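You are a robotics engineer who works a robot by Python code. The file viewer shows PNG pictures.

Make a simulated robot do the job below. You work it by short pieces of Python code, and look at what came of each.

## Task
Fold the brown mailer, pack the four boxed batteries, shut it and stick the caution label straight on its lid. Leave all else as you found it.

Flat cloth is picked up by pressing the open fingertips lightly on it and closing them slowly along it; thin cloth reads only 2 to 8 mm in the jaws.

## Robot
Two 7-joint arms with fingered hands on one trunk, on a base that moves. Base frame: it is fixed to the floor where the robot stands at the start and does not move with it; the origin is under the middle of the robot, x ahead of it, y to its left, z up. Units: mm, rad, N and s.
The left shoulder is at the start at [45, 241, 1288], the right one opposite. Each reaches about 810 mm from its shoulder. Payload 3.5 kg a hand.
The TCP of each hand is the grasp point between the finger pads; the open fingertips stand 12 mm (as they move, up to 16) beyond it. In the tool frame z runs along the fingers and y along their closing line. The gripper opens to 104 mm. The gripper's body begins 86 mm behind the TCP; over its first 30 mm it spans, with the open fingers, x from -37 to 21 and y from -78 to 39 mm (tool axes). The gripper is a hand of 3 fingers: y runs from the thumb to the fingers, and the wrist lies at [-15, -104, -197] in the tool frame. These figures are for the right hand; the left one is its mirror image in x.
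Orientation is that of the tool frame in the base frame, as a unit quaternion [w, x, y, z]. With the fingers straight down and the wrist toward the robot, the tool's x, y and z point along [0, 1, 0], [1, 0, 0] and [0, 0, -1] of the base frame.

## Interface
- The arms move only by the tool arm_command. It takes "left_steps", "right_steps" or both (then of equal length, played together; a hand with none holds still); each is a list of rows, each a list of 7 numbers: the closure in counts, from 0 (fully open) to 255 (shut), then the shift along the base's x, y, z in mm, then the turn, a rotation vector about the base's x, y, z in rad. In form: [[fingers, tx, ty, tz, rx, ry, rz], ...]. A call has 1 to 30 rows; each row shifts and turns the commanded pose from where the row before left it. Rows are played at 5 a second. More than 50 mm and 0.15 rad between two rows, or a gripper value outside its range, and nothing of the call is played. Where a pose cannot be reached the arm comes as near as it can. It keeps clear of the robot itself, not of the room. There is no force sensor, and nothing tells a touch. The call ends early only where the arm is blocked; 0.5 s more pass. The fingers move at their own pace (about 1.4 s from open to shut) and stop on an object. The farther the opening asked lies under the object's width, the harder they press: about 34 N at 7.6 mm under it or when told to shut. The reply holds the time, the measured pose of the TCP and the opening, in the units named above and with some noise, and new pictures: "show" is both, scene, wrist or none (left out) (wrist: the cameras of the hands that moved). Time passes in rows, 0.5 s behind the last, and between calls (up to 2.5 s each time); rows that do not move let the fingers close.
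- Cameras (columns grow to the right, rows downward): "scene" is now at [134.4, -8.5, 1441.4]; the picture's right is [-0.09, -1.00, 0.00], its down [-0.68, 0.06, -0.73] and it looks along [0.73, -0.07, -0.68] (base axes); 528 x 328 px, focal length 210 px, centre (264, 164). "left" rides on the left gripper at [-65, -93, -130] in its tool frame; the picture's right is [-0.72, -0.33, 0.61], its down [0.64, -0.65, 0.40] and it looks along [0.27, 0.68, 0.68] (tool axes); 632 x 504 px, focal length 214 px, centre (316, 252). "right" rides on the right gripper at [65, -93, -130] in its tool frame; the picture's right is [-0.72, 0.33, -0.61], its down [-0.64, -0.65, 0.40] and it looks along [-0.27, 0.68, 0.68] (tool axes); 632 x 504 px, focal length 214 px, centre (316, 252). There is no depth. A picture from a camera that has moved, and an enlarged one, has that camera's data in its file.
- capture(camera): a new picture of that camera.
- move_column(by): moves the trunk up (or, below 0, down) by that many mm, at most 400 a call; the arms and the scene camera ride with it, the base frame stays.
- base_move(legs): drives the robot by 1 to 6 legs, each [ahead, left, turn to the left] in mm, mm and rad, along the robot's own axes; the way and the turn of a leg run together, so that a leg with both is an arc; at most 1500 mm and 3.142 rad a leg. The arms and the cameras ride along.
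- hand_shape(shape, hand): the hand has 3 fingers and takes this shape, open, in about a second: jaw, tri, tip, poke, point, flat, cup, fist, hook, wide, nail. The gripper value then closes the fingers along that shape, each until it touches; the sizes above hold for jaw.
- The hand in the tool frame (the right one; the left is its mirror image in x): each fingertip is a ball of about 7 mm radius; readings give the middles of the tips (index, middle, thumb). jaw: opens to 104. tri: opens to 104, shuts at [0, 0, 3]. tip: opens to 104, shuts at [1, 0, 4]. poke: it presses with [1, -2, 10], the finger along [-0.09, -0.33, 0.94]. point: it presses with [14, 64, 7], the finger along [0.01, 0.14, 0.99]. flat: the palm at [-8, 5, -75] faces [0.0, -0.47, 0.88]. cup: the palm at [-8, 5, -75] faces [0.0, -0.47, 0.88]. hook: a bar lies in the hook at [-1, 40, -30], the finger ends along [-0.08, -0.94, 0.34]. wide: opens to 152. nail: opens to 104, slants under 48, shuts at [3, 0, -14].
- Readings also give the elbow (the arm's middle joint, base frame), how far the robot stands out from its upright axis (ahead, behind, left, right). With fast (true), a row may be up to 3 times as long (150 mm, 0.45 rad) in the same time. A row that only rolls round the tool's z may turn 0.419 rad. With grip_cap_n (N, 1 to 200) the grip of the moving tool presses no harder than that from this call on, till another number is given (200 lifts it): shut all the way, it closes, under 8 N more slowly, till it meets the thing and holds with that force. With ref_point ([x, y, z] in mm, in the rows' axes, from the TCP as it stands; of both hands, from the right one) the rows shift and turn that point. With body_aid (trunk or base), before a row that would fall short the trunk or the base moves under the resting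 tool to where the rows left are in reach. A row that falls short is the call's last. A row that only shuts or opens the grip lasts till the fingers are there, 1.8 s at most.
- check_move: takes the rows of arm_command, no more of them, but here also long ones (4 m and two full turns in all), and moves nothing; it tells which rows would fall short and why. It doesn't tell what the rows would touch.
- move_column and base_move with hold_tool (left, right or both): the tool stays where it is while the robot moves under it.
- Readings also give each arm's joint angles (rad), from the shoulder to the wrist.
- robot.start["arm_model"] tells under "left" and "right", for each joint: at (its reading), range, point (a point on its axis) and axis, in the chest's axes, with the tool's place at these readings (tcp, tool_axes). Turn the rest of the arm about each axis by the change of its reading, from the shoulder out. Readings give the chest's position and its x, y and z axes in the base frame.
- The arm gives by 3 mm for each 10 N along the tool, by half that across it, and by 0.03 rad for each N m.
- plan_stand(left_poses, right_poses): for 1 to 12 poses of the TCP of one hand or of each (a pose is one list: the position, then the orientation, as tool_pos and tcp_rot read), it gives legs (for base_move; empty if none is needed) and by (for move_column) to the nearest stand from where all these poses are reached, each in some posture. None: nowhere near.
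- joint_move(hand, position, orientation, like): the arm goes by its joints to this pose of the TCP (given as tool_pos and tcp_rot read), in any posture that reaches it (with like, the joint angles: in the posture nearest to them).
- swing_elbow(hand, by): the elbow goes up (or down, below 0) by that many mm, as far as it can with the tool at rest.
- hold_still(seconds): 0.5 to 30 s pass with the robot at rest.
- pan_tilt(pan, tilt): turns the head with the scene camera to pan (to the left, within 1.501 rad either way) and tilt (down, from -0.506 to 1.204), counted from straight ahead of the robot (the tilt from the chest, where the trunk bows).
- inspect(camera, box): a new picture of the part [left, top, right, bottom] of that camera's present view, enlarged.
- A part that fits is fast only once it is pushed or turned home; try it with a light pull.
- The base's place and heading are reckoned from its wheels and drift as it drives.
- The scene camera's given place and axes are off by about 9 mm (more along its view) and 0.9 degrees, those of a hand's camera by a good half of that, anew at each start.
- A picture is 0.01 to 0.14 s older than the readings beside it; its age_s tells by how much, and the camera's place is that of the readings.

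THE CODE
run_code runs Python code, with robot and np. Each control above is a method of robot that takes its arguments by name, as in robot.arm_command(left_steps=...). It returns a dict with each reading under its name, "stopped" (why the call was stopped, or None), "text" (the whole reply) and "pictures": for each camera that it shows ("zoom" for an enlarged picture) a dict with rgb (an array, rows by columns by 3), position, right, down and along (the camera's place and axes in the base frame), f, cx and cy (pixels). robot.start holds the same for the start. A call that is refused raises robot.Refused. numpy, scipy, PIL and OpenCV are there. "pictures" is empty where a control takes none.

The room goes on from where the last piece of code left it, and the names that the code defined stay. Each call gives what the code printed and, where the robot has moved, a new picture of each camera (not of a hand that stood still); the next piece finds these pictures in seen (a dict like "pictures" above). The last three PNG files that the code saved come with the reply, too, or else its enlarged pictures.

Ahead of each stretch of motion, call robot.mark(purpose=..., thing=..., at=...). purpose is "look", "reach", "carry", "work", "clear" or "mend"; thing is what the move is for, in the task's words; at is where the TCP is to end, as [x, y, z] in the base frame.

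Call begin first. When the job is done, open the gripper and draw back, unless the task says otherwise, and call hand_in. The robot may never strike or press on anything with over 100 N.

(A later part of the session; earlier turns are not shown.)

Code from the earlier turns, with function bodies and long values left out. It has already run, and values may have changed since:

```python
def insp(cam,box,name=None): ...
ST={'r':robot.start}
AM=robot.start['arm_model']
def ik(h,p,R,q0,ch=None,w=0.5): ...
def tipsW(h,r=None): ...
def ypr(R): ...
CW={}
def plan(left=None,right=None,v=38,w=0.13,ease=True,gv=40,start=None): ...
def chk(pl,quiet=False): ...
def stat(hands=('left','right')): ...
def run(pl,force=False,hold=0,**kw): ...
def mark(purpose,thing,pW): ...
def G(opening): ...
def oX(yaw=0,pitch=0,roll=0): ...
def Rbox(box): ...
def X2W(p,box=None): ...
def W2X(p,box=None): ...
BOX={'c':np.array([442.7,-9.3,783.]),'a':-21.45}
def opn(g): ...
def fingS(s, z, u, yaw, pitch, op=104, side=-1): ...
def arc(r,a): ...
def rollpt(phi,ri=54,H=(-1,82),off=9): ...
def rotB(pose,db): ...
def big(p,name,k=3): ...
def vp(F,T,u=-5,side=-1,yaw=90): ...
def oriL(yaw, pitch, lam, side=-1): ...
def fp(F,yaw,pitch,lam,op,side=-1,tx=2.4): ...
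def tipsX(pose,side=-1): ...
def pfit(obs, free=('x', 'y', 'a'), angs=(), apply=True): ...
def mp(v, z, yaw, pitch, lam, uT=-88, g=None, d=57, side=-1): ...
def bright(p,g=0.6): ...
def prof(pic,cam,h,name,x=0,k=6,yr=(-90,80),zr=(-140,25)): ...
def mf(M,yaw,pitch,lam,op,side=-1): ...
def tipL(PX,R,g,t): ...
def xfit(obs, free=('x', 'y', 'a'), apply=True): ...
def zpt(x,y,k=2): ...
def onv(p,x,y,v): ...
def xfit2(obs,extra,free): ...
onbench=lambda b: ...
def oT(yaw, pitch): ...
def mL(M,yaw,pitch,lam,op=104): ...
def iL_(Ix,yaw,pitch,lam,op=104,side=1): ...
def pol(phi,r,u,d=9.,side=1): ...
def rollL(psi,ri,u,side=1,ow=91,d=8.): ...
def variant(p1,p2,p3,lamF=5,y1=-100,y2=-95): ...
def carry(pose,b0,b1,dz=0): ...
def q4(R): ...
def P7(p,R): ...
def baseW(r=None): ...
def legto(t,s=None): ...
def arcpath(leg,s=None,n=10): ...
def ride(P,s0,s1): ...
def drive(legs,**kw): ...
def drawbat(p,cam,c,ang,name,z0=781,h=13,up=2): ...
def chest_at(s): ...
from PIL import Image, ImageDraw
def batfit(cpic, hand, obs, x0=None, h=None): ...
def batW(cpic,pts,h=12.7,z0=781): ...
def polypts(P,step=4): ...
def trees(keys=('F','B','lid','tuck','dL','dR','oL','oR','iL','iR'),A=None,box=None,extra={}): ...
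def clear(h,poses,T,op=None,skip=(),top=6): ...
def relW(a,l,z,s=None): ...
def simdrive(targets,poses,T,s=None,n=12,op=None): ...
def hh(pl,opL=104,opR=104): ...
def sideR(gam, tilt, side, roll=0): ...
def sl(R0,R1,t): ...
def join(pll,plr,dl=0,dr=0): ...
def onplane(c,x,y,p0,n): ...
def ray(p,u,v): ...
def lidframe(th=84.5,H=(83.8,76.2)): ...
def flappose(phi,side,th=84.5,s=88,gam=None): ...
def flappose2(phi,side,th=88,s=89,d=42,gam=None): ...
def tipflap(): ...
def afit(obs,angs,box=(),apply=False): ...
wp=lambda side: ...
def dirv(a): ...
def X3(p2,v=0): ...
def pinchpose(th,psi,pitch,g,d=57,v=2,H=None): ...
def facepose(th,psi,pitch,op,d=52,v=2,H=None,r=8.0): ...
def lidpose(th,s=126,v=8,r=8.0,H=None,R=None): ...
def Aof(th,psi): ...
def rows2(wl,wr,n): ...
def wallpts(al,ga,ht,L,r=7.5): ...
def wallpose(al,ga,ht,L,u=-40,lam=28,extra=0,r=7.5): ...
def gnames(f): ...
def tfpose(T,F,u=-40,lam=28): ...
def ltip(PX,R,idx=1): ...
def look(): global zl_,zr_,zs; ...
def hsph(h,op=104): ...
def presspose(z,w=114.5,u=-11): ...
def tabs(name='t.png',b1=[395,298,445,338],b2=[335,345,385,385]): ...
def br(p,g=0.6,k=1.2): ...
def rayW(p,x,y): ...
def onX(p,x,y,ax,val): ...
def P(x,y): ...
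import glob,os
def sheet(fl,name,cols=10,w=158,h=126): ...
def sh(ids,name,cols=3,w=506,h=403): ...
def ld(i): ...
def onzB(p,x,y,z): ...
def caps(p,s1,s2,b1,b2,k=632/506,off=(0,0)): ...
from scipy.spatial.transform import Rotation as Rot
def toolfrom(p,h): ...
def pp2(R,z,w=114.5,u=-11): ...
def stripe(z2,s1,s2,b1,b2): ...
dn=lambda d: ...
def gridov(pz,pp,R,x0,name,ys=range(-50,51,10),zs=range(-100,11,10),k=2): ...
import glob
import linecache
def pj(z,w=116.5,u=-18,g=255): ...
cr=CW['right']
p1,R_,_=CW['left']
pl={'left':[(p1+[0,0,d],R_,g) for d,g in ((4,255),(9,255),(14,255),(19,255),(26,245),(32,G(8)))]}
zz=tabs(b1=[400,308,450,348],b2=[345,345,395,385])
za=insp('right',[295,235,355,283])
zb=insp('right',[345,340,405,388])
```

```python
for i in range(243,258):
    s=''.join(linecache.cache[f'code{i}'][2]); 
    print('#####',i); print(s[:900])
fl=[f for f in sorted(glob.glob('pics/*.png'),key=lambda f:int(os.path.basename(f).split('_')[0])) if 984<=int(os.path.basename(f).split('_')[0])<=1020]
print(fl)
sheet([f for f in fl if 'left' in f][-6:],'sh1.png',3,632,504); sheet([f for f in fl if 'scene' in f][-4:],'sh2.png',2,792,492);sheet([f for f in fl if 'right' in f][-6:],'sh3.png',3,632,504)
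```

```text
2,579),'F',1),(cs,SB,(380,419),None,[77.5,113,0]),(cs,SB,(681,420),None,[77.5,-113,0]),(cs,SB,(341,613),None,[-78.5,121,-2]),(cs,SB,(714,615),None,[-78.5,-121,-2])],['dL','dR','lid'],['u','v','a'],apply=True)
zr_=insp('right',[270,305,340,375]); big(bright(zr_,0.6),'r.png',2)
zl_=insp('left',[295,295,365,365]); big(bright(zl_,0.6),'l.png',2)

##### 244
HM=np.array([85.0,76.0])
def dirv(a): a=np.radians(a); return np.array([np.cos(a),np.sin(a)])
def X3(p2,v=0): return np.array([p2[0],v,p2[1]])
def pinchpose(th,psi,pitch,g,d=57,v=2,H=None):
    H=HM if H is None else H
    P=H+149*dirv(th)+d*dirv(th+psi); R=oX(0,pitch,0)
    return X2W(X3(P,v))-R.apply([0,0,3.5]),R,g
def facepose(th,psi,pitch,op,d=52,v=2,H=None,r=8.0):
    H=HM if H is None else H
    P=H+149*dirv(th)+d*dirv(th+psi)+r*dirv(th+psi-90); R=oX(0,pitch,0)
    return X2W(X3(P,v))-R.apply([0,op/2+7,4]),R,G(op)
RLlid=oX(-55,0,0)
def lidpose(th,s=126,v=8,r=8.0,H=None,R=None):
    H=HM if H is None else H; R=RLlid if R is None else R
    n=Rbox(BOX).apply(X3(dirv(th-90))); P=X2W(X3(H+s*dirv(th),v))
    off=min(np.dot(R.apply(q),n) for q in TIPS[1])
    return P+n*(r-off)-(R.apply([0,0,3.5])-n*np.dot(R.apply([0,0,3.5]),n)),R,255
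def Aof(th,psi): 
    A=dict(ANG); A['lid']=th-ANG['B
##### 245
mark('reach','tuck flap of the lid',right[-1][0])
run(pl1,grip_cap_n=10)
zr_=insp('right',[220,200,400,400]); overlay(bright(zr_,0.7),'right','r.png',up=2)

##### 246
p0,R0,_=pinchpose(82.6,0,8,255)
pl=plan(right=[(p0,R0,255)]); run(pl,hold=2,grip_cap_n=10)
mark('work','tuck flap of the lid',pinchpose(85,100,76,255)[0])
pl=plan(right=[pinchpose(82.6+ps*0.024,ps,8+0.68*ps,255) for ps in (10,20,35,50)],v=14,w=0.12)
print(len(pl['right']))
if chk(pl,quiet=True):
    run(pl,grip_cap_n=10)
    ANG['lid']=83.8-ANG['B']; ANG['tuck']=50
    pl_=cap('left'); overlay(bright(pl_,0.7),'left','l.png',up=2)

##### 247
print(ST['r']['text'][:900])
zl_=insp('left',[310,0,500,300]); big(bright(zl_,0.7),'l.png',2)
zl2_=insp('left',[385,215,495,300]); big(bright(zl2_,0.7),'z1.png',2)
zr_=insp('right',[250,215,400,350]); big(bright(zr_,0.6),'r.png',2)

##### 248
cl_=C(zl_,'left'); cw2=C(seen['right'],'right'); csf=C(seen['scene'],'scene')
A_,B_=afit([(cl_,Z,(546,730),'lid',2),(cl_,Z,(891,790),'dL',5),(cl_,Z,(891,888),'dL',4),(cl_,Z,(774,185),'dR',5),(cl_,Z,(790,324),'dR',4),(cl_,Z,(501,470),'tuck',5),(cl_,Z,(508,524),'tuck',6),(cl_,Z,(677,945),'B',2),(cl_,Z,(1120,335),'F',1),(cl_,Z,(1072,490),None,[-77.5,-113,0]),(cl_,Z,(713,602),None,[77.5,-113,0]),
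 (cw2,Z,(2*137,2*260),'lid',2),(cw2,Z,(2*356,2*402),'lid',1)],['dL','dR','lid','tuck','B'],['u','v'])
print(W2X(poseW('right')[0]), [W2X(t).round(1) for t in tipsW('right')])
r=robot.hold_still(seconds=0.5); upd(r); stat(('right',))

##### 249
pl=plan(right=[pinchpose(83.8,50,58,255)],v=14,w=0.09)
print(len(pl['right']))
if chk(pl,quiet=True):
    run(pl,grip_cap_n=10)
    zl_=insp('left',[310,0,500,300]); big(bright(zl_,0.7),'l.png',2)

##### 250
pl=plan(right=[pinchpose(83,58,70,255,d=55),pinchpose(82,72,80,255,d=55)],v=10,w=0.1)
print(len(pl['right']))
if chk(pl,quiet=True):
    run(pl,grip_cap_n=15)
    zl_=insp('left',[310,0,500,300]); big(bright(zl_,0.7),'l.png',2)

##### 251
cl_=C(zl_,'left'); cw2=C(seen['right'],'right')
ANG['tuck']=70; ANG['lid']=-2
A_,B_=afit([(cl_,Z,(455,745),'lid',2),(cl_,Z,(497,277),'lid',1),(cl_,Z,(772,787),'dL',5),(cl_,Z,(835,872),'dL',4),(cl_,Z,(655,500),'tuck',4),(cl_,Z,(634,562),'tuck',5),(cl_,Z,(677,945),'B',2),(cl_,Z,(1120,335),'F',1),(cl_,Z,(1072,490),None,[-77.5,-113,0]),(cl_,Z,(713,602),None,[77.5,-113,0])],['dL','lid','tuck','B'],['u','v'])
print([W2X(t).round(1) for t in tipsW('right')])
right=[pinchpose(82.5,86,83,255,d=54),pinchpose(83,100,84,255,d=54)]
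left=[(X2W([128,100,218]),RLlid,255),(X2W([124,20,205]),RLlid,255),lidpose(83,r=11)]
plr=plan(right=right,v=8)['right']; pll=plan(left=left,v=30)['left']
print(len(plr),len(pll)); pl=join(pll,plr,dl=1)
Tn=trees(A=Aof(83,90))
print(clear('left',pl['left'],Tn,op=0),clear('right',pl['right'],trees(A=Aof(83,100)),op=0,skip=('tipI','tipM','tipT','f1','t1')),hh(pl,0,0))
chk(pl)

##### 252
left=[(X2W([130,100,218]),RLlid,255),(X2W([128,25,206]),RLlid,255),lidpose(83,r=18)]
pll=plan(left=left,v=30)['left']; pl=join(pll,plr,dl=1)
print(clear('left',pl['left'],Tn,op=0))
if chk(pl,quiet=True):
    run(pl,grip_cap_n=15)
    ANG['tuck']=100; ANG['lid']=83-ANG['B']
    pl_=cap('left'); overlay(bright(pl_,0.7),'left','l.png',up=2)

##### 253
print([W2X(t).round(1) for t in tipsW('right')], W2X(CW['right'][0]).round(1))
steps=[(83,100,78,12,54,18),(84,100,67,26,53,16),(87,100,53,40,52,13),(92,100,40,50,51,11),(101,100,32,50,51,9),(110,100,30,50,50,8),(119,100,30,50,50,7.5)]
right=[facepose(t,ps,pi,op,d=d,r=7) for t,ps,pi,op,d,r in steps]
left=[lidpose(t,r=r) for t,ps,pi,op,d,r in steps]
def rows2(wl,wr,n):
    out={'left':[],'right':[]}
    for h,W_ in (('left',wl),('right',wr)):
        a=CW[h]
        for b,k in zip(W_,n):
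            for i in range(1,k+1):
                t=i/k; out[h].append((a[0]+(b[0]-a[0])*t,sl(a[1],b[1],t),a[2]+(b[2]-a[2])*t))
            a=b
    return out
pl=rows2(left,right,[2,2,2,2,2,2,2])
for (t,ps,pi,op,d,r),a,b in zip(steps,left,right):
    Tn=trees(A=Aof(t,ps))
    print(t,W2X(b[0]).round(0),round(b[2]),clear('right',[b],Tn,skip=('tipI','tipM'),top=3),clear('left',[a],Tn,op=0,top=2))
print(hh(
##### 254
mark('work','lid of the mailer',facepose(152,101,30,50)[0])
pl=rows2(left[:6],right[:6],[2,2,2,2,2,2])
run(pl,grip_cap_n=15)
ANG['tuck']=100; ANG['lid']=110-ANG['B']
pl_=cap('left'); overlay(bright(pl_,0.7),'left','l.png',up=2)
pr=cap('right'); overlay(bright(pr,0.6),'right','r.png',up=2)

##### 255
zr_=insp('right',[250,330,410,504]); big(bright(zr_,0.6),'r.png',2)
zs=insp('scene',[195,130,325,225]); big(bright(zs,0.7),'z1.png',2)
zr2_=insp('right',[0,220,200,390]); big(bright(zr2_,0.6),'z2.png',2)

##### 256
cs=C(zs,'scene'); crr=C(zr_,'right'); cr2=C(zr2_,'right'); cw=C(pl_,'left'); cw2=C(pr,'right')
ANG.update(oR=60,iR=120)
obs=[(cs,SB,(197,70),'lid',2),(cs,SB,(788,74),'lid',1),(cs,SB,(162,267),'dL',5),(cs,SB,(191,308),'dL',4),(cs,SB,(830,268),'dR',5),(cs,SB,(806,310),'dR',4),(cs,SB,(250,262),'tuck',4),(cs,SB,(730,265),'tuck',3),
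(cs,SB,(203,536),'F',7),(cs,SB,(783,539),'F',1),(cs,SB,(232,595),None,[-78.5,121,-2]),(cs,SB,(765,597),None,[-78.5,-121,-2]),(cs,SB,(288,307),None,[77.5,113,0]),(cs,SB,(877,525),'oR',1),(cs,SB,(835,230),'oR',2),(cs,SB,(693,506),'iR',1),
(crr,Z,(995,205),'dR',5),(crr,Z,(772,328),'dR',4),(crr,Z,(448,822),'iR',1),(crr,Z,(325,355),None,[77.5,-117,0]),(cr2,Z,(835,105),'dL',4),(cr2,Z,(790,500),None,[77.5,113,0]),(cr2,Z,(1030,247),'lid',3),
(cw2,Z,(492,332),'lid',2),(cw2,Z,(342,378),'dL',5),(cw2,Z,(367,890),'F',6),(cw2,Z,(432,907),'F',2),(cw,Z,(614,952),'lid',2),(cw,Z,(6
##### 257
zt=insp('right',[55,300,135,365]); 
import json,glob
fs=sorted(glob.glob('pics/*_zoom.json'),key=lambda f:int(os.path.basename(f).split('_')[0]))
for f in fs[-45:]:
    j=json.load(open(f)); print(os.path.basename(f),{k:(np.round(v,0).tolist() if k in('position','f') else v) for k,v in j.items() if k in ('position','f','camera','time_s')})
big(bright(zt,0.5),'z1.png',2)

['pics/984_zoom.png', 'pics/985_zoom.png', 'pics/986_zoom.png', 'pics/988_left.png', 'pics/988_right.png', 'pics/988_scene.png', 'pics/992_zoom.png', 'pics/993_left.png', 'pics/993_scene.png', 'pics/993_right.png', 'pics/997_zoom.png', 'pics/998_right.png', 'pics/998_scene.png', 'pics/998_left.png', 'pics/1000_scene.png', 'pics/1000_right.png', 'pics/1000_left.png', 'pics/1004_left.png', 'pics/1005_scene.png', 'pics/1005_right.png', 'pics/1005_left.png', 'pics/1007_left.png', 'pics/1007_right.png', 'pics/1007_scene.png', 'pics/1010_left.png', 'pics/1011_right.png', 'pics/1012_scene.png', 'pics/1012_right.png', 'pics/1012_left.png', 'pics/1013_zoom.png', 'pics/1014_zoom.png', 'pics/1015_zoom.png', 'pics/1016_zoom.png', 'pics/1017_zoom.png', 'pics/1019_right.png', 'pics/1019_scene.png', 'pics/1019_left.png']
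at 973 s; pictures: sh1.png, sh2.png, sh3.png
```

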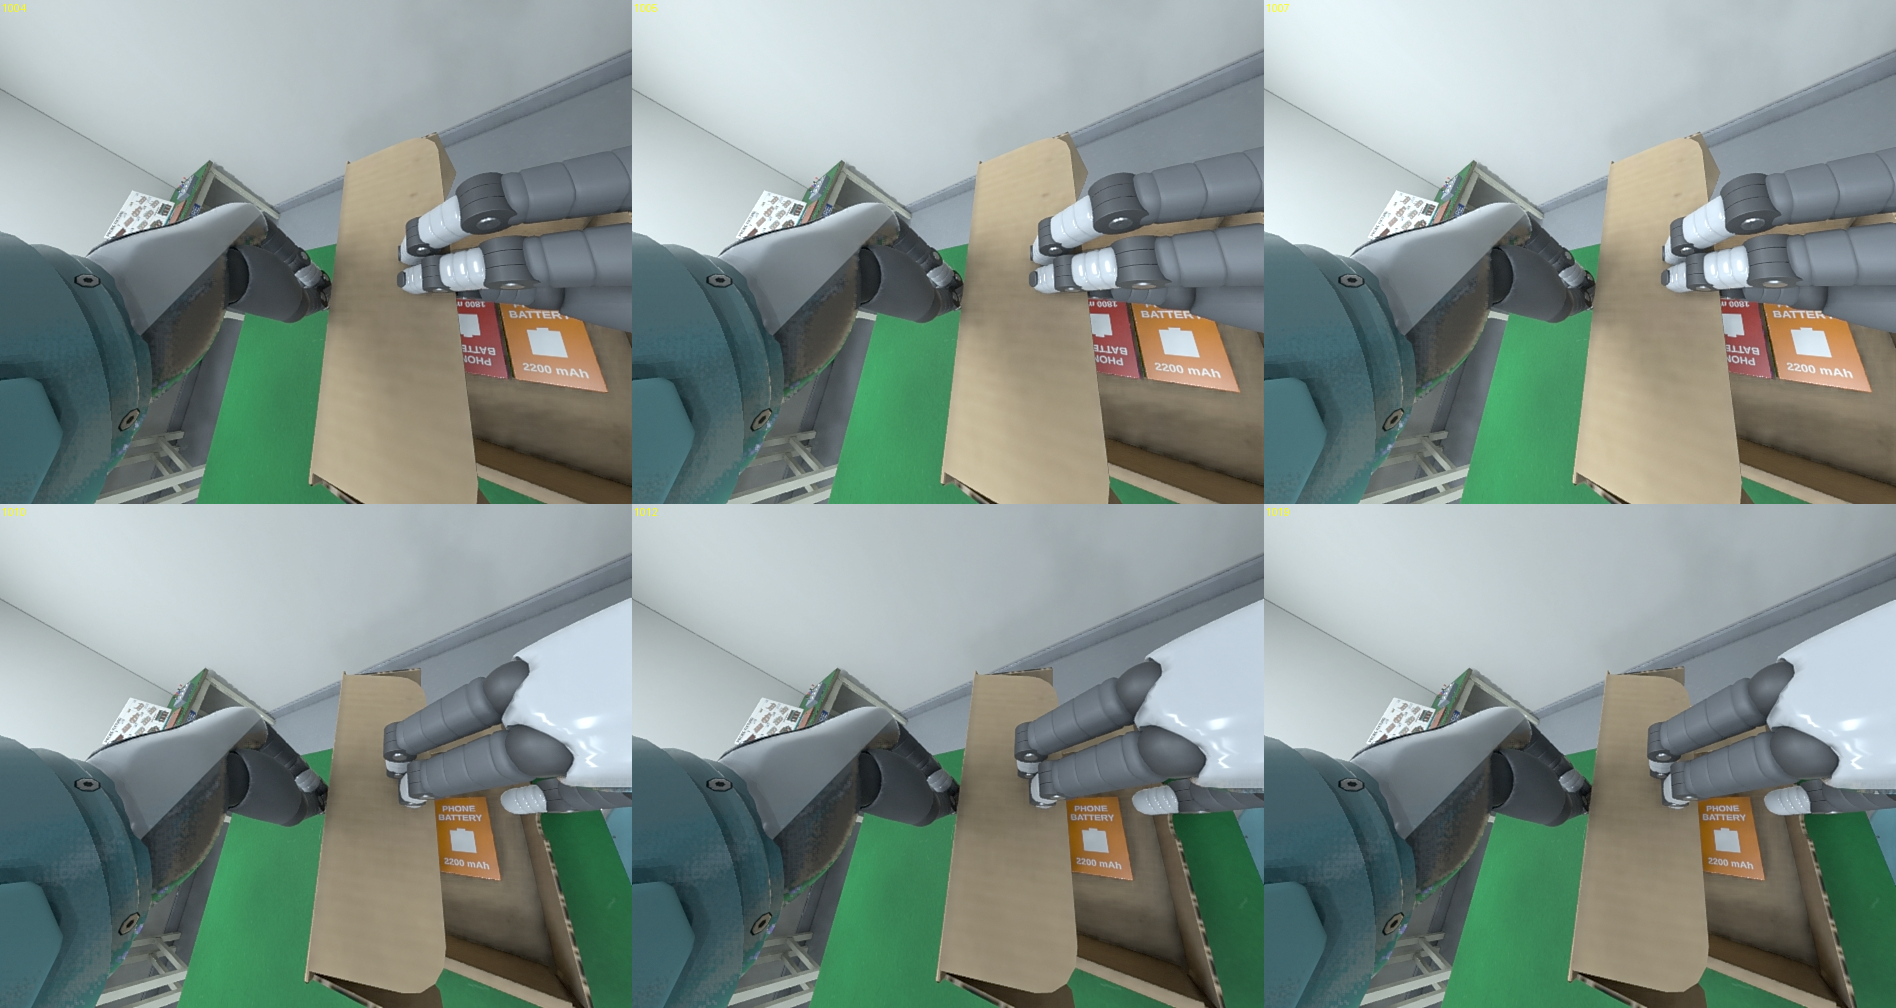

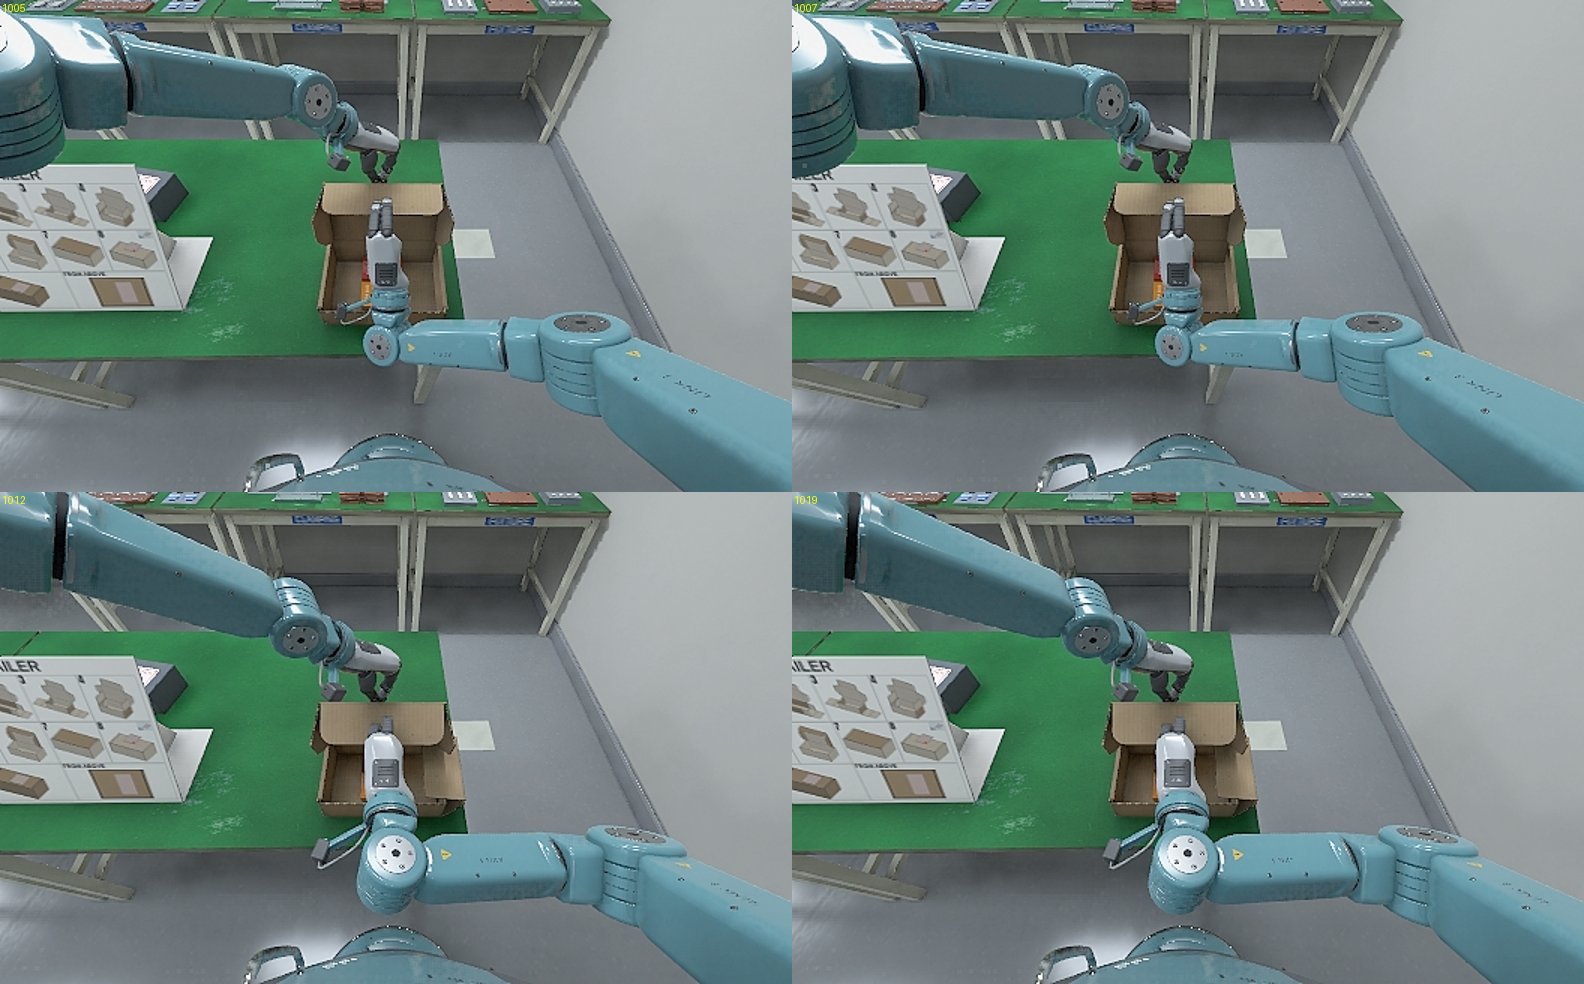

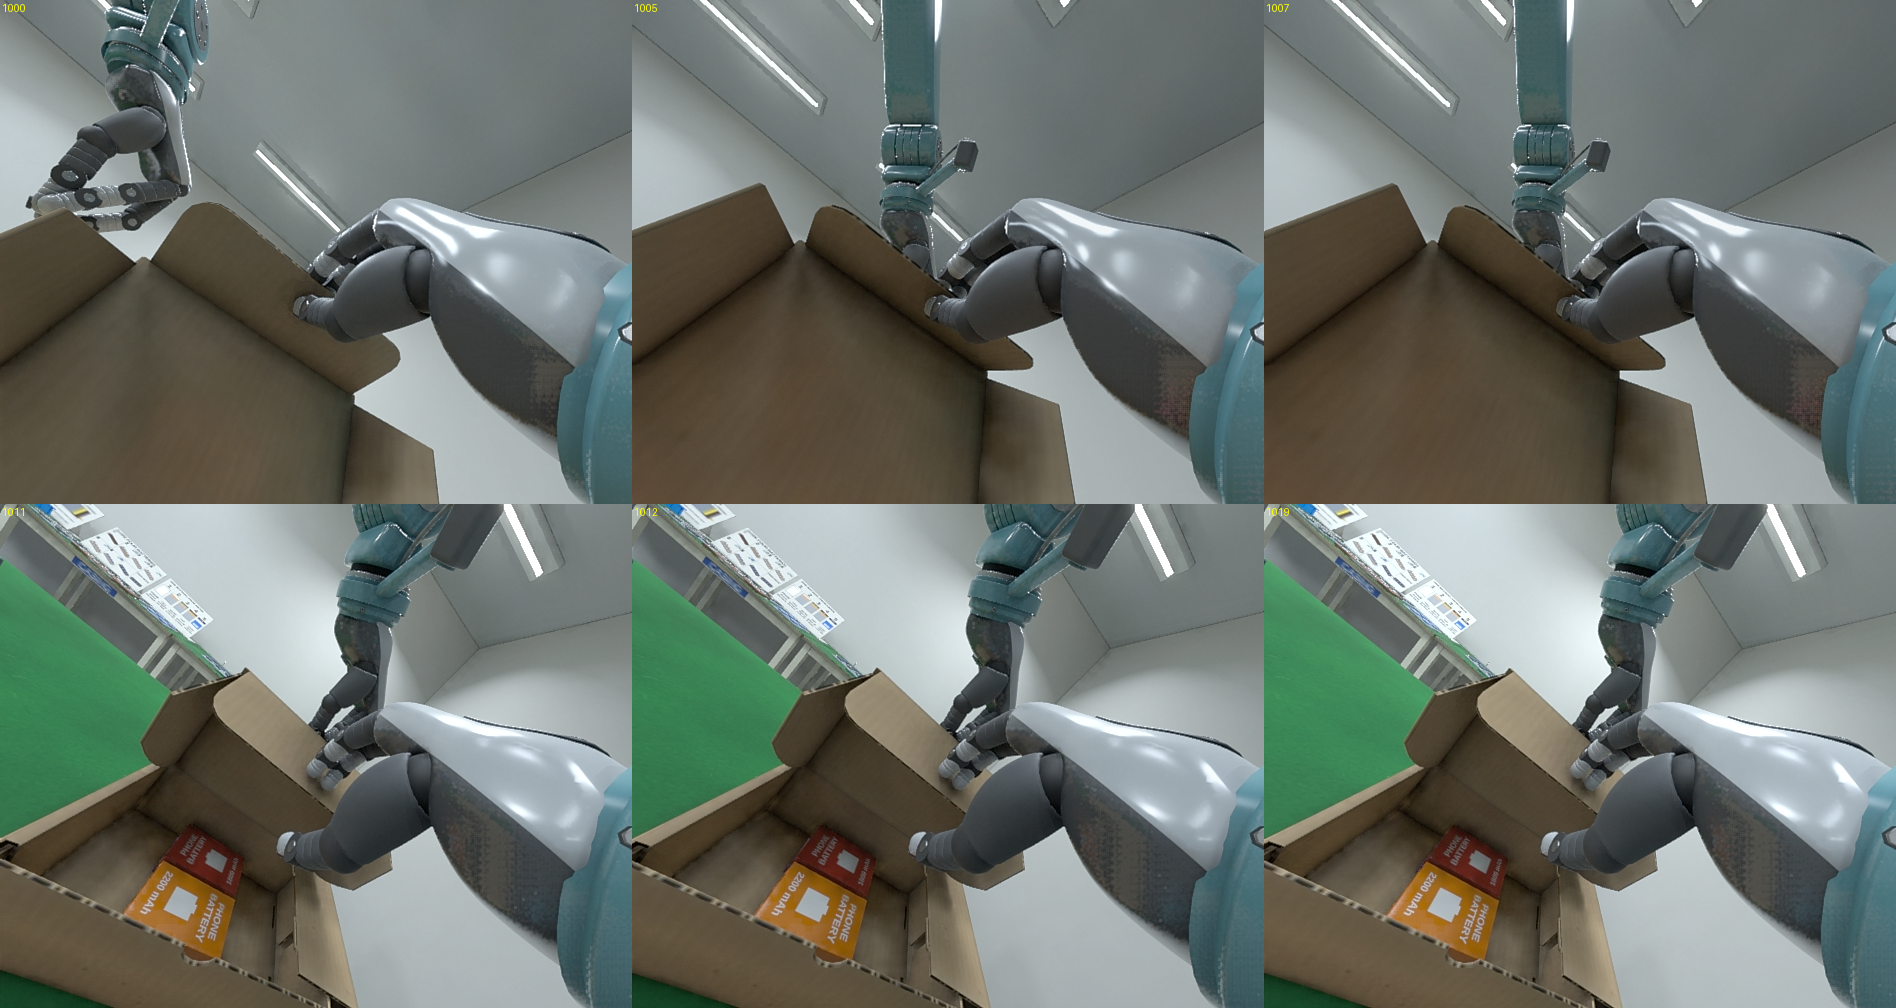

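```python
HM=np.array([76.0,76.5])
def lidfr(th):
    # lid frame in X: a = outward normal (back), s = along the lid
    return Rot.from_rotvec([0,-np.radians(th-90),0])
def vblock(th,side,yaw=48,pitch=0,lam=0,op=50,st=112,et=35,d=97,out=0,back=0,rotf=1.0,gap=8.0):
    # side +1 left, -1 right. thumb ball on flap, hand turned with the lid by rotf
    Rl=lidfr(th); Rh=Rbox(BOX)*lidfr(90+(th-90)*rotf)*Rbox(BOX).inv()*oriL(-side*yaw,pitch,lam,side)
    dd=np.radians(d); tl=np.array([-et*np.sin(dd)+gap*np.cos(dd)+back,side*(109.5+et*np.cos(dd)+gap*np.sin(dd)+out),st])
    Pt=X2W(X3(HM)+Rl.apply(tl))
    p=Pt-Rh.apply([0,-(op/2+8),2.5])
    return p,Rh,G(op)
def fingl(P_,th,side,op):
    o=[]
    for x in (6,-11):
        w=W2X(P_[0]+P_[1].apply([-side*x,op/2+7,3.7])); o.append(lidfr(th).inv().apply(w-X3(HM)).round(1))
    return o
def Tr(th,psi=64.5,d=97):
    A=Aof(th,psi); A['dL']=A['dR']=d; return trees(A=A)
Ts={t:Tr(t) for t in (93,115,135)}
qr=np.array(ST['r']['right_joint angles']); ql=np.array(ST['r']['left_joint angles'])
for op in (50,65,80):
  for pitch in (-10,0,12):
    for lam in (-12,0,12):
      for et in (38,):
        from scipy.optimize import brentq
        f=lambda y:min(a[0] for a in fingl(vblock(93,1,y,pitch,lam,op,et=et),93,1,op))-8
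        try: y=brentq(f,10,85)
        except: continue
        P_=vblock(93,1,y,pitch,lam,op,et=et)
        print(op,pitch,lam,'yaw',round(y),fingl(P_,93,1,op),[(a[0],a[2]) for a in clear('left',[P_],Ts[93],op=op,skip=('tipT','tipI','tipM'),top=3)])
```

```text
50 -10 -12 yaw 38 [array([  8. ,  68.6, 100.8]), array([17.8, 82.1, 97.3])] [(0.1, ('t2', 'tuck')), (0.7, ('t1', 'dL')), (7.4, ('t3', 'tuck'))]
50 -10 0 yaw 38 [array([ 8. , 68.9, 99.5]), array([18.5, 82.4, 99.5])] [(-8.0, ('t2', 'tuck')), (-2.0, ('t1', 'dL')), (4.2, ('t3', 'tuck'))]
50 -10 12 yaw 38 [array([ 8. , 69.2, 98.3]), array([ 18.7,  82. , 101.8])] [(-7.0, ('t2', 'tuck')), (-4.6, ('t1', 'dL')), (-1.2, ('t3', 'tuck'))]
50 0 -12 yaw 39 [array([  8. ,  67.2, 112.1]), array([ 18.5,  80.1, 108.5])] [(2.9, ('t1', 'dL')), (5.5, ('t2', 'tuck')), (7.8, ('f1', 'lid'))]
50 0 0 yaw 39 [array([  8. ,  67.2, 110.8]), array([ 18.7,  80.4, 110.8])] [(-1.9, ('t2', 'tuck')), (0.3, ('t1', 'dL')), (2.5, ('t3', 'tuck'))]
50 0 12 yaw 39 [array([  8. ,  67.2, 109.6]), array([ 18.5,  80.1, 113.1])] [(-4.3, ('t2', 'tuck')), (-2.9, ('t3', 'tuck')), (-2.2, ('t1', 'dL'))]
50 12 -12 yaw 38 [array([  8. ,  69.2, 125.6]), array([ 18.7,  82. , 122.1])] [(5.4, ('f1', 'lid')), (5.6, ('t1', 'dL')), (7.0, ('f1', 'tuck'))]
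50 12 0 yaw 38 [array([  8. ,  68.9, 124.3]), array([ 18.5,  82.4, 124.3])] [(1.8, ('t3', 'tuck')), (3.0, ('t1', 'dL')), (3.9, ('f1', 'lid'))]
50 12 12 yaw 38 [array([  8. ,  68.6, 123.1]), array([ 17.8,  82.1, 126.6])] [(-7.0, ('t3', 'tuck')), (0.4, ('t1', 'dL')), (1.9, ('f1', 'lid'))]
65 -10 -12 yaw 49 [array([ 8. , 49. , 98.2]), array([20.2, 60.3, 94.7])] [(-4.7, ('t2', 'tuck')), (-0.8, ('t1', 'dL')), (7.1, ('t1', 'tuck'))]
65 -10 0 yaw 49 [array([ 8. , 49.4, 96.9]), array([20.9, 60.5, 96.9])] [(-10.9, ('t2', 'tuck')), (-3.0, ('t1', 'dL')), (3.8, ('t3', 'tuck'))]
65 -10 12 yaw 49 [array([ 8. , 49.6, 95.7]), array([21. , 60. , 99.2])] [(-6.2, ('t2', 'tuck')), (-5.0, ('t1', 'dL')), (-2.5, ('f2', 'tuck'))]
65 0 -12 yaw 50 [array([  8. ,  47.6, 112.1]), array([ 20.7,  58.2, 108.5])] [(1.6, ('t2', 'tuck')), (1.7, ('t1', 'dL')), (7.3, ('f1', 'lid'))]
65 0 0 yaw 50 [array([  8. ,  47.6, 110.8]), array([ 21. ,  58.5, 110.8])] [(-4.6, ('t2', 'tuck')), (-0.3, ('t1', 'dL')), (3.6, ('t3', 'tuck'))]
65 0 12 yaw 50 [array([  8. ,  47.6, 109.6]), array([ 20.8,  58.2, 113.1])] [(-4.9, ('t2', 'tuck')), (-2.7, ('t3', 'tuck')), (-2.2, ('t1', 'dL'))]
65 12 -12 yaw 49 [array([  8. ,  49.8, 128.7]), array([ 21.1,  60.1, 125.2])] [(4.9, ('t1', 'dL')), (5.3, ('f1', 'lid')), (5.4, ('f1', 'tuck'))]
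65 12 0 yaw 49 [array([  8. ,  49.4, 127.5]), array([ 20.9,  60.5, 127.5])] [(2.7, ('t3', 'tuck')), (2.9, ('t1', 'dL')), (3.2, ('f1', 'lid'))]
65 12 12 yaw 50 [array([  8. ,  49.1, 126.3]), array([ 20.2,  60.4, 129.7])] [(-5.4, ('t3', 'tuck')), (0.6, ('f1', 'lid')), (0.9, ('t1', 'dL'))]
80 -10 -12 yaw 56 [array([ 8. , 31.5, 95.6]), array([21.5, 41.2, 92.1])] [(-9.1, ('t2', 'tuck')), (-2.1, ('t1', 'dL')), (5.8, ('t1', 'tuck'))]
80 -10 0 yaw 56 [array([ 8. , 31.7, 94.3]), array([22.1, 41.2, 94.3])] [(-10.4, ('t2', 'tuck')), (-4.0, ('t1', 'dL')), (3.4, ('f2', 'tuck'))]
80 -10 12 yaw 56 [array([ 8. , 32. , 93.1]), array([22.2, 40.7, 96.6])] [(-6.9, ('f2', 'lid')), (-6.7, ('f2', 'tuck')), (-6.1, ('t2', 'tuck'))]
80 0 -12 yaw 57 [array([  8. ,  29.8, 112.1]), array([ 21.9,  38.9, 108.5])] [(-2.5, ('t2', 'tuck')), (0.6, ('t1', 'dL')), (7.0, ('f1', 'lid'))]
80 0 0 yaw 57 [array([  8. ,  29.9, 110.8]), array([ 22.3,  39.1, 110.8])] [(-7.6, ('t2', 'tuck')), (-1.1, ('t1', 'dL')), (3.5, ('f1', 'tuck'))]
80 0 12 yaw 57 [array([  8. ,  29.9, 109.6]), array([ 22. ,  38.9, 113.1])] [(-5.3, ('t2', 'tuck')), (-3.2, ('f1', 'tuck')), (-2.5, ('t1', 'dL'))]
80 12 -12 yaw 56 [array([  8. ,  32.3, 131.8]), array([ 22.3,  40.9, 128.4])] [(4.0, ('t1', 'dL')), (4.6, ('f1', 'tuck')), (5.2, ('f1', 'lid'))]
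80 12 0 yaw 56 [array([  8. ,  31.9, 130.6]), array([ 22.1,  41.4, 130.6])] [(1.5, ('t2', 'tuck')), (2.0, ('f1', 'tuck')), (2.4, ('t1', 'dL'))]
80 12 12 yaw 57 [array([  8. ,  31.7, 129.4]), array([ 21.5,  41.5, 132.8])] [(-3.6, ('t3', 'tuck')), (-0.5, ('t2', 'tuck')), (-0.1, ('f1', 'lid'))]
at 973 s; pictures: none, as the robot has not moved
```

```python
OPV=55
yv=brentq(lambda y:min(a[0] for a in fingl(vblock(93,1,y,8,-12,OPV,et=38),93,1,OPV))-8,10,85); print(yv)
def vb(th,side,out=0,back=0,rotf=0.85,d=97,op=OPV): return vblock(th,side,yv,8,-12,op,et=38,out=out,back=back,rotf=rotf,d=d)
T0=trees()
pr0,Rr0,gr0=CW['right']; pl0,Rl0,gl0=CW['left']
PR=vb(93,-1,out=34,back=9); PL=vb(93,1,out=34,back=9)
print('pre',W2X(PR[0]).round(0),W2X(PL[0]).round(0),ypr(PR[1]).round(0),ypr(PL[1]).round(0))
left=[(pl0+[-14,45,8],Rl0,G(12)),(X2W([-48,20,130]),sl(Rl0,PL[1],0.15),G(20)),(X2W([-45,150,165]),sl(Rl0,PL[1],0.5),G(35)),(X2W([10,192,190]),sl(Rl0,PL[1],0.85),G(50)),(X2W([62,175,196]),PL[1],G(OPV)),PL]
right=[(X2W([-60,-121,96]),Rr0,G(22)),(X2W([-50,-170,140]),sl(Rr0,PR[1],0.35),G(32)),(X2W([10,-196,182]),sl(Rr0,PR[1],0.8),G(48)),(X2W([62,-175,196]),PR[1],G(OPV)),PR]
pll=plan(left=left,v=36)['left']; plr=plan(right=right,v=28)['right']
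pl=join(pll,plr,dr=2)
print(len(pll),len(plr))
print(clear('left',pl['left'],T0,top=5)); print(clear('right',pl['right'],T0,top=5)); print(hh(pl,20,25))
for h,q in (('left',ql),('right',qr)):
    for P_ in pl[h][::2]+[vb(t,1 if h=='left' else -1) for t in (93,105,120,135)]:
        q,e,pts=ik(h,*P_[:2],q); print(h,q.round(2),round(e,1))
chk(pl)
```

```text
42.771731184470255
pre [  66. -124.  195.] [ 66. 124. 195.] [43. 10. 10.] [-46.  10. -10.]
14 14
[(10.0, 12, ('tipI', 'dL')), (10.5, 12, ('tipI', 'lid')), (12.4, 0, ('wrist', 'tuck')), (13.9, 12, ('f1', 'dL')), (14.5, 12, ('f1', 'lid'))]
[(1.4, 3, ('tipI', 'iR')), (2.6, 2, ('tipM', 'iR')), (4.3, 2, ('f1', 'F')), (5.4, 3, ('tipI', 'oR')), (6.6, 2, ('tipM', 'oR'))]
(5.3, 1, 'tipI', 'f2')
left [ 1.27  0.39 -1.91  1.54  2.15 -0.04 -1.26] 0.0
left [ 1.36  0.61 -1.99  1.77  2.17  0.01 -1.24] 0.0
left [ 1.41  0.83 -2.    1.9   2.19 -0.04 -1.22] 0.0
left [ 1.43  1.04 -1.96  1.95  2.25 -0.17 -1.21] 0.0
left [ 1.59  1.16 -2.04  1.93  2.27 -0.27 -1.02] 0.0
left [ 1.74  1.02 -2.13  1.73  2.31 -0.33 -0.76] 0.0
left [ 1.82  0.79 -2.24  1.62  2.34 -0.25 -0.55] 0.0
left [ 1.84  0.73 -2.28  1.63  2.35 -0.2  -0.5 ] 0.0
left [ 1.92  0.62 -2.4   1.69  2.38 -0.07 -0.43] 0.0
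left [ 1.98  0.61 -2.57  1.89  2.47  0.29 -0.61] 0.0
left [ 1.86  0.69 -2.57  2.04  2.45  0.63 -0.89] 0.0
left [ 1.66  0.7  -2.57  2.07  2.25  0.93 -1.02] 0.0
right [ 0.64  0.74 -1.2   1.85 -2.36  0.62  2.45] 0.0
right [ 0.63  0.76 -1.18  1.91 -2.39  0.65  2.48] 0.0
right [ 0.63  0.83 -1.12  2.08 -2.39  0.75  2.61] 0.0
right [ 0.64  0.96 -1.03  2.12 -2.2   0.73  2.73] 0.0
right [ 0.68  1.   -0.95  2.07 -2.03  0.75  2.85] 0.0
right [ 0.75  0.96 -0.89  1.94 -1.89  0.81  2.95] 0.0
right [ 0.76  0.77 -0.73  1.75 -1.9   0.98  3.  ] 0.0
right [ 0.66  0.45 -0.47  1.7  -2.16  1.22  3.  ] 0.0
right [ 0.61  0.25 -0.4   1.72 -2.35  1.32  3.  ] 0.0
right [ 0.44  0.29 -0.41  1.92 -2.46  1.18  2.97] 0.0
right [ 0.21  0.33 -0.42  2.07 -2.6   0.93  2.87] 0.0
right [ 0.02  0.36 -0.45  2.08 -2.71  0.58  2.74] 0.0
check: every row is in reach
left fingertips at the last pose, as now bent (base frame): [[669.0, -428.0, 980.0], [678.0, -414.0, 977.0], [653.0, -411.0, 976.0]]
right fingertips at the last pose, as now bent (base frame): [[716.0, -641.0, 979.0], [730.0, -650.0, 976.0], [701.0, -672.0, 973.0]]
at 973 s; pictures: scene
```

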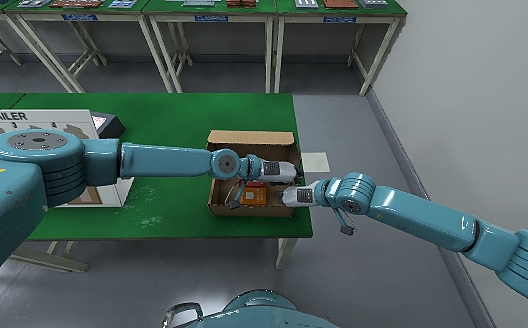

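```python
left=[(pl0+[-4,45,12],Rl0,G(12)),(X2W([-46,20,132]),sl(Rl0,PL[1],0.15),G(20)),(X2W([-45,150,165]),sl(Rl0,PL[1],0.5),G(35)),(X2W([10,194,190]),sl(Rl0,PL[1],0.85),G(50)),(X2W([66,178,196]),PL[1],G(OPV)),PL]
right=[(X2W([-50,-119,103]),Rr0,G(24)),(X2W([-50,-165,145]),sl(Rr0,PR[1],0.35),G(32)),(X2W([10,-198,182]),sl(Rr0,PR[1],0.8),G(48)),(X2W([66,-178,196]),PR[1],G(OPV)),PR]
pll=plan(left=left,v=36)['left']; plr=plan(right=right,v=30)['right']
pl=join(pll,plr,dr=2)
print(len(pll),len(plr))
print(clear('left',pl['left'],T0,top=3)); print(clear('right',pl['right'],T0,top=4)); print(hh(pl,20,25))
def tuckpose(th,psi,v=0,sf=120,dt=46,yaw=0,H=None,gt=8.0,gf=8.0):
    H=HM if H is None else H
    Pf=H+sf*dirv(th)+gf*dirv(th-90); Pt=H+149*dirv(th)+dt*dirv(th+psi)+gt*dirv(th+psi-90)
    e=Pf-Pt; L=np.linalg.norm(e); pitch=np.degrees(np.arctan2(e[1],e[0])); R=oX(0,pitch,0); op=L-15
    return X2W(X3((Pf+Pt)/2,v))-R.apply([0,-0.5,3]),R,G(op)
for th,ps in ((135,64),(135,85),(140,100),(148,106),(156,105),(163,100)):
    P_=tuckpose(th,ps); print(th,ps,W2X(P_[0]).round(0),ypr(P_[1]).round(0),round(opn(P_[2])))
for h,s in (('right',-1),('left',1)):
    seq=pl[h][::2]+[vb(t,s) for t in (93,105,120,135)]+[(vb(135,s)[0]+[-30,0,50],vb(135,s)[1],G(70))]+[tuckpose(t,p) for t,p in ((135,64),(140,100),(156,105),(163,100))]
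    print(h); chk({h:seq})
```

```text
15 14
[(6.9, 0, ('wrist', 'tuck')), (10.7, 13, ('tipI', 'dL')), (10.7, 15, ('tipI', 'lid'))]
[(3.1, 2, ('tipM', 'iR')), (3.3, 2, ('tipI', 'iR')), (7.1, 2, ('tipM', 'oR')), (7.3, 2, ('tipI', 'oR'))]
(15.3, 1, 'tipI', 'f2')
135 64 [-39.  -0. 174.] [-1. -6.  0.] 58
135 85 [-36.   0. 166.] [-1.  7.  0.] 52
140 100 [-40.  -0. 151.] [-1. 22.  0.] 47
148 106 [-47.   0. 133.] [-1. 34. -0.] 44
156 105 [-54.   0. 115.] [-1. 42.  0.] 45
163 100 [-60.   0. 100.] [-1. 45.  0.] 47
right
check: right hand would fall short: row 14, 15, 16, 17 (row 14: the arm would meet the robot's body; short by 83.0 mm and 0.995 rad; another posture of the arm reaches the last pose; with body_aid the robot looks for a place from which the rows are in reach)
right fingertips at the last pose, as now bent (base frame): [[576.0, -553.0, 892.0], [580.0, -570.0, 892.0], [553.0, -564.0, 868.0]]
left
check: left hand would fall short: row 14, 15, 16 (row 14: joint 3, 5 at its end (1 is at the shoulder); short by 68.0 mm and 0.838 rad; another posture of the arm reaches the last pose; with body_aid the robot looks for a place from which the rows are in reach)
left fingertips at the last pose, as now bent (base frame): [[575.0, -566.0, 890.0], [572.0, -550.0, 890.0], [557.0, -564.0, 874.0]]
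at 973 s; pictures: scene
```

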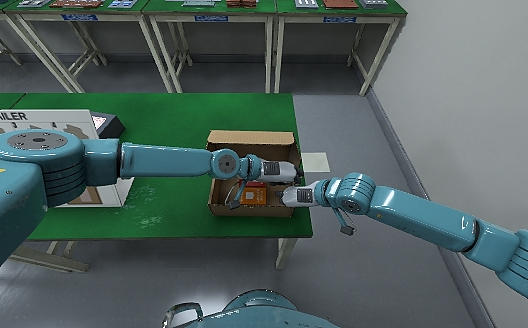

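```python
rng=np.random.default_rng(0)
def sols(h,P_,n=40):
    lo,hi=np.array(AM[h]['range']).T; out=[]
    for i in range(n):
        q0=lo+(hi-lo)*rng.random(7)
        q,e,pts=ik(h,P_[0],P_[1],q0,w=0.02)
        if e<0.5: out.append((q,pts[3]))
    return out
def show(h,P_,name):
    print(h,name)
    S=sols(h,P_); S=[s for s in S if s[0][0]<2.2 and s[0][1]<1.6]
    for br_ in (1,-1):
        S2=sorted([s for s in S if s[0][5]*br_>0],key=lambda s:s[1][2])
        for q,e in S2[::max(1,len(S2)//5)]: print('   ',q.round(2),'elbow',e.round(0))
show('right',tuckpose(150,105),'tuck'); show('right',vb(93,-1),'vb93'); show('right',right[1],'wp1')
show('left',tuckpose(150,105),'tuck'); show('left',vb(93,1),'vb93')
```

```text
right tuck
    [ 0.12  0.03 -1.05  1.83  2.07  1.2  -1.98] elbow [  61. -330.  971.]
    [ 0.19  0.07 -1.11  1.83  2.11  1.27 -1.94] elbow [  78. -339.  972.]
    [-0.26 -0.31 -0.66  1.83  1.83  0.69 -2.23] elbow [ -39. -236.  998.]
    [-0.33 -0.4  -0.58  1.83  1.78  0.57 -2.28] elbow [ -53. -211. 1014.]
    [-0.33 -0.4  -0.58  1.83  1.78  0.57 -2.28] elbow [ -53. -211. 1014.]
    [-0.33 -0.4  -0.58  1.83  1.78  0.57 -2.28] elbow [ -53. -211. 1014.]
    [ 1.01  0.11 -1.94  1.83  2.79  1.86 -1.27] elbow [ 271. -350. 1084.]
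    [ 1.08  0.08 -2.01  1.83  2.86  1.88 -1.19] elbow [ 281. -343. 1097.]
    [ 1.47 -0.22 -2.41  1.83 -2.86  1.88 -0.63] elbow [ 316. -260. 1200.]
    [ 0.15  0.05 -1.07  1.83 -1.05 -1.23  1.17] elbow [  68. -333.  971.]
    [ 0.35  0.13 -1.28  1.83 -0.92 -1.43  1.31] elbow [ 123. -357.  983.]
    [-0.25 -0.29 -0.67  1.83 -1.3  -0.71  0.92] elbow [ -36. -240.  996.]
    [-0.33 -0.4  -0.58  1.83 -1.36 -0.57  0.86] elbow [ -53. -211. 1014.]
    [-0.33 -0.4  -0.58  1.83 -1.36 -0.57  0.86] elbow [ -53. -211. 1014.]
    [ 0.88  0.15 -1.81  1.83 -0.5  -1.8   1.73] elbow [ 246. -362. 1056.]
    [ 1.26 -0.02 -2.19  1.83 -0.05 -1.92  2.18] elbow [ 305. -314. 1141.]
right vb93
    [ 0.61  0.25 -0.4   1.72 -2.35  1.32  3.  ] elbow [ 205. -407. 1030.]
    [ 0.61  0.25 -0.4   1.72 -2.35  1.32  3.  ] elbow [ 205. -407. 1030.]
    [ 0.92  0.6  -0.97  1.72 -2.1   0.93 -2.96] elbow [ 240. -496. 1109.]
    [ 1.14  0.69 -1.28  1.72 -2.02  0.75 -2.82] elbow [ 256. -514. 1157.]
    [ 1.41  0.71 -1.65  1.72 -1.96  0.54 -2.67] elbow [ 273. -519. 1211.]
    [ 1.72  0.63 -2.09  1.72 -1.99  0.29 -2.4 ] elbow [ 292. -503. 1276.]
    [ 1.74  0.62 -2.12  1.72 -2.01  0.27 -2.37] elbow [ 293. -500. 1281.]
    [ 1.94  0.48 -2.43  1.72 -2.86  0.09 -1.32] elbow [ 304. -467. 1330.]
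    [ 2.02  0.39 -2.57  1.72  2.38  0.13 -0.18] elbow [ 308. -445. 1351.]
    [ 0.56  0.1  -0.24  1.72  0.68 -1.44 -0.27] elbow [ 197. -367. 1018.]
    [ 0.56 -0.4   0.24  1.72  0.25 -1.68 -0.75] elbow [ 188. -233. 1036.]
    [ 0.79  0.51 -0.76  1.72  0.97 -1.06  0.09] elbow [ 228. -474. 1079.]
    [ 1.53  0.69 -1.82  1.72  1.19 -0.45  0.55] elbow [ 280. -516. 1235.]
    [ 1.89  0.52 -2.35  1.72  0.76 -0.13  1.29] elbow [ 302. -478. 1318.]
    [ 1.93  0.49 -2.41  1.72  0.43 -0.1   1.66] elbow [ 304. -470. 1327.]
    [ 1.97  0.45 -2.48  1.72 -0.16 -0.09  2.3 ] elbow [ 306. -459. 1338.]
right wp1
    [ 0.12  0.04  0.02  2.13 -2.44  1.63  2.01] elbow [  75. -356.  972.]
    [ 0.22  0.59 -0.38  2.13 -2.21  1.18  2.42] elbow [  97. -503. 1022.]
    [ 1.39  1.02 -1.88  2.13 -2.39  0.42 -3.  ] elbow [ 205. -588. 1217.]
    [ 1.57  0.98 -2.11  2.13 -2.56  0.35 -2.76] elbow [ 220. -581. 1243.]
    [ 1.91  0.76 -2.57  2.13  2.86  0.29 -1.7 ] elbow [ 260. -542. 1308.]
    [ 0.17 -0.31  0.25  2.13  0.48 -1.83 -1.45] elbow [  88. -260.  986.]
    [ 0.2   0.52 -0.32  2.13  0.91 -1.24 -0.77] elbow [  91. -487. 1011.]
    [ 0.27  0.67 -0.46  2.13  0.95 -1.1  -0.66] elbow [ 105. -522. 1037.]
    [ 0.52  0.91 -0.83  2.13  0.98 -0.85 -0.45] elbow [ 137. -568. 1097.]
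    [ 0.56  0.93 -0.88  2.13  0.98 -0.82 -0.42] elbow [ 141. -572. 1104.]
    [ 0.67  0.97 -1.02  2.13  0.97 -0.75 -0.35] elbow [ 151. -580. 1122.]
    [ 1.02  1.04 -1.45  2.13  0.91 -0.57 -0.15] elbow [ 178. -590. 1171.]
    [ 1.29  1.04 -1.76  2.13  0.81 -0.46  0.05] elbow [ 197. -589. 1204.]
    [ 1.75  0.9  -2.34  2.13  0.25 -0.29  0.8 ] elbow [ 239. -567. 1273.]
left tuck
    [ 0.01  0.16 -0.91  1.99  2.15  1.05 -2.07] elbow [ 33. 162. 970.]
    [-0.14  0.01 -0.73  1.99  2.1   0.85 -2.22] elbow [-11. 120. 973.]
    [ 0.35  0.33 -1.26  1.99  2.29  1.37 -1.82] elbow [122. 209. 991.]
    [ 0.81  0.36 -1.74  1.99  2.55  1.68 -1.47] elbow [ 227.  217. 1051.]
    [-0.02  0.13 -0.87  1.99 -1.01 -1.01  1.04] elbow [ 24. 154. 970.]
    [-0.14  0.01 -0.74  1.99 -1.04 -0.86  0.93] elbow [ -9. 122. 973.]
    [ 0.4   0.34 -1.31  1.99 -0.83 -1.41  1.35] elbow [134. 212. 995.]
    [-0.41 -0.39 -0.43  1.99 -0.96 -0.42  0.46] elbow [ -71.   12. 1017.]
    [ 0.87  0.35 -1.81  1.99 -0.55 -1.71  1.72] elbow [ 239.  213. 1061.]
    [ 1.11  0.26 -2.06  1.99 -0.35 -1.83  1.96] elbow [ 284.  190. 1108.]
left vb93
    [ 0.56  0.12 -0.11  1.69 -2.38  1.51  2.72] elbow [ 200.  170. 1020.]
    [ 0.58  0.23 -0.22  1.69 -2.29  1.43  2.81] elbow [ 202.  200. 1027.]
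    [ 0.6   0.29 -0.29  1.69 -2.24  1.38  2.85] elbow [ 204.  216. 1033.]
    [ 0.71  0.52 -0.57  1.69 -2.07  1.15  3.  ] elbow [ 214.  272. 1068.]
    [ 1.56  0.79 -1.86  1.69 -1.6   0.4  -3.  ] elbow [ 267.  331. 1244.]
    [ 1.56  0.79 -1.86  1.69 -1.6   0.4  -3.  ] elbow [ 267.  331. 1244.]
    [ 1.56  0.79 -1.86  1.69 -1.6   0.4  -3.  ] elbow [ 267.  331. 1244.]
    [ 2.    0.53 -2.55  1.69  0.96  0.09  1.09] elbow [ 296.  276. 1340.]
    [ 0.64  0.4  -0.41  1.69  0.98 -1.28 -0.22] elbow [ 208.  243. 1046.]
    [ 0.98  0.73 -1.04  1.69  1.27 -0.85  0.01] elbow [ 234.  320. 1134.]
    [ 1.16  0.79 -1.3   1.69  1.35 -0.7   0.07] elbow [ 245.  331. 1170.]
    [ 1.18  0.79 -1.32  1.69  1.36 -0.69  0.07] elbow [ 246.  332. 1173.]
    [ 1.43  0.8  -1.68  1.69  1.47 -0.5   0.13] elbow [ 260.  334. 1220.]
    [ 1.63  0.77 -1.95  1.69  1.58 -0.35  0.14] elbow [ 271.  327. 1256.]
    [ 1.69  0.75 -2.03  1.69  1.63 -0.3   0.14] elbow [ 274.  324. 1268.]
    [ 1.99  0.54 -2.53  1.69 -2.26 -0.08 -1.98] elbow [ 295.  277. 1339.]
at 973 s; pictures: none, as the robot has not moved
```

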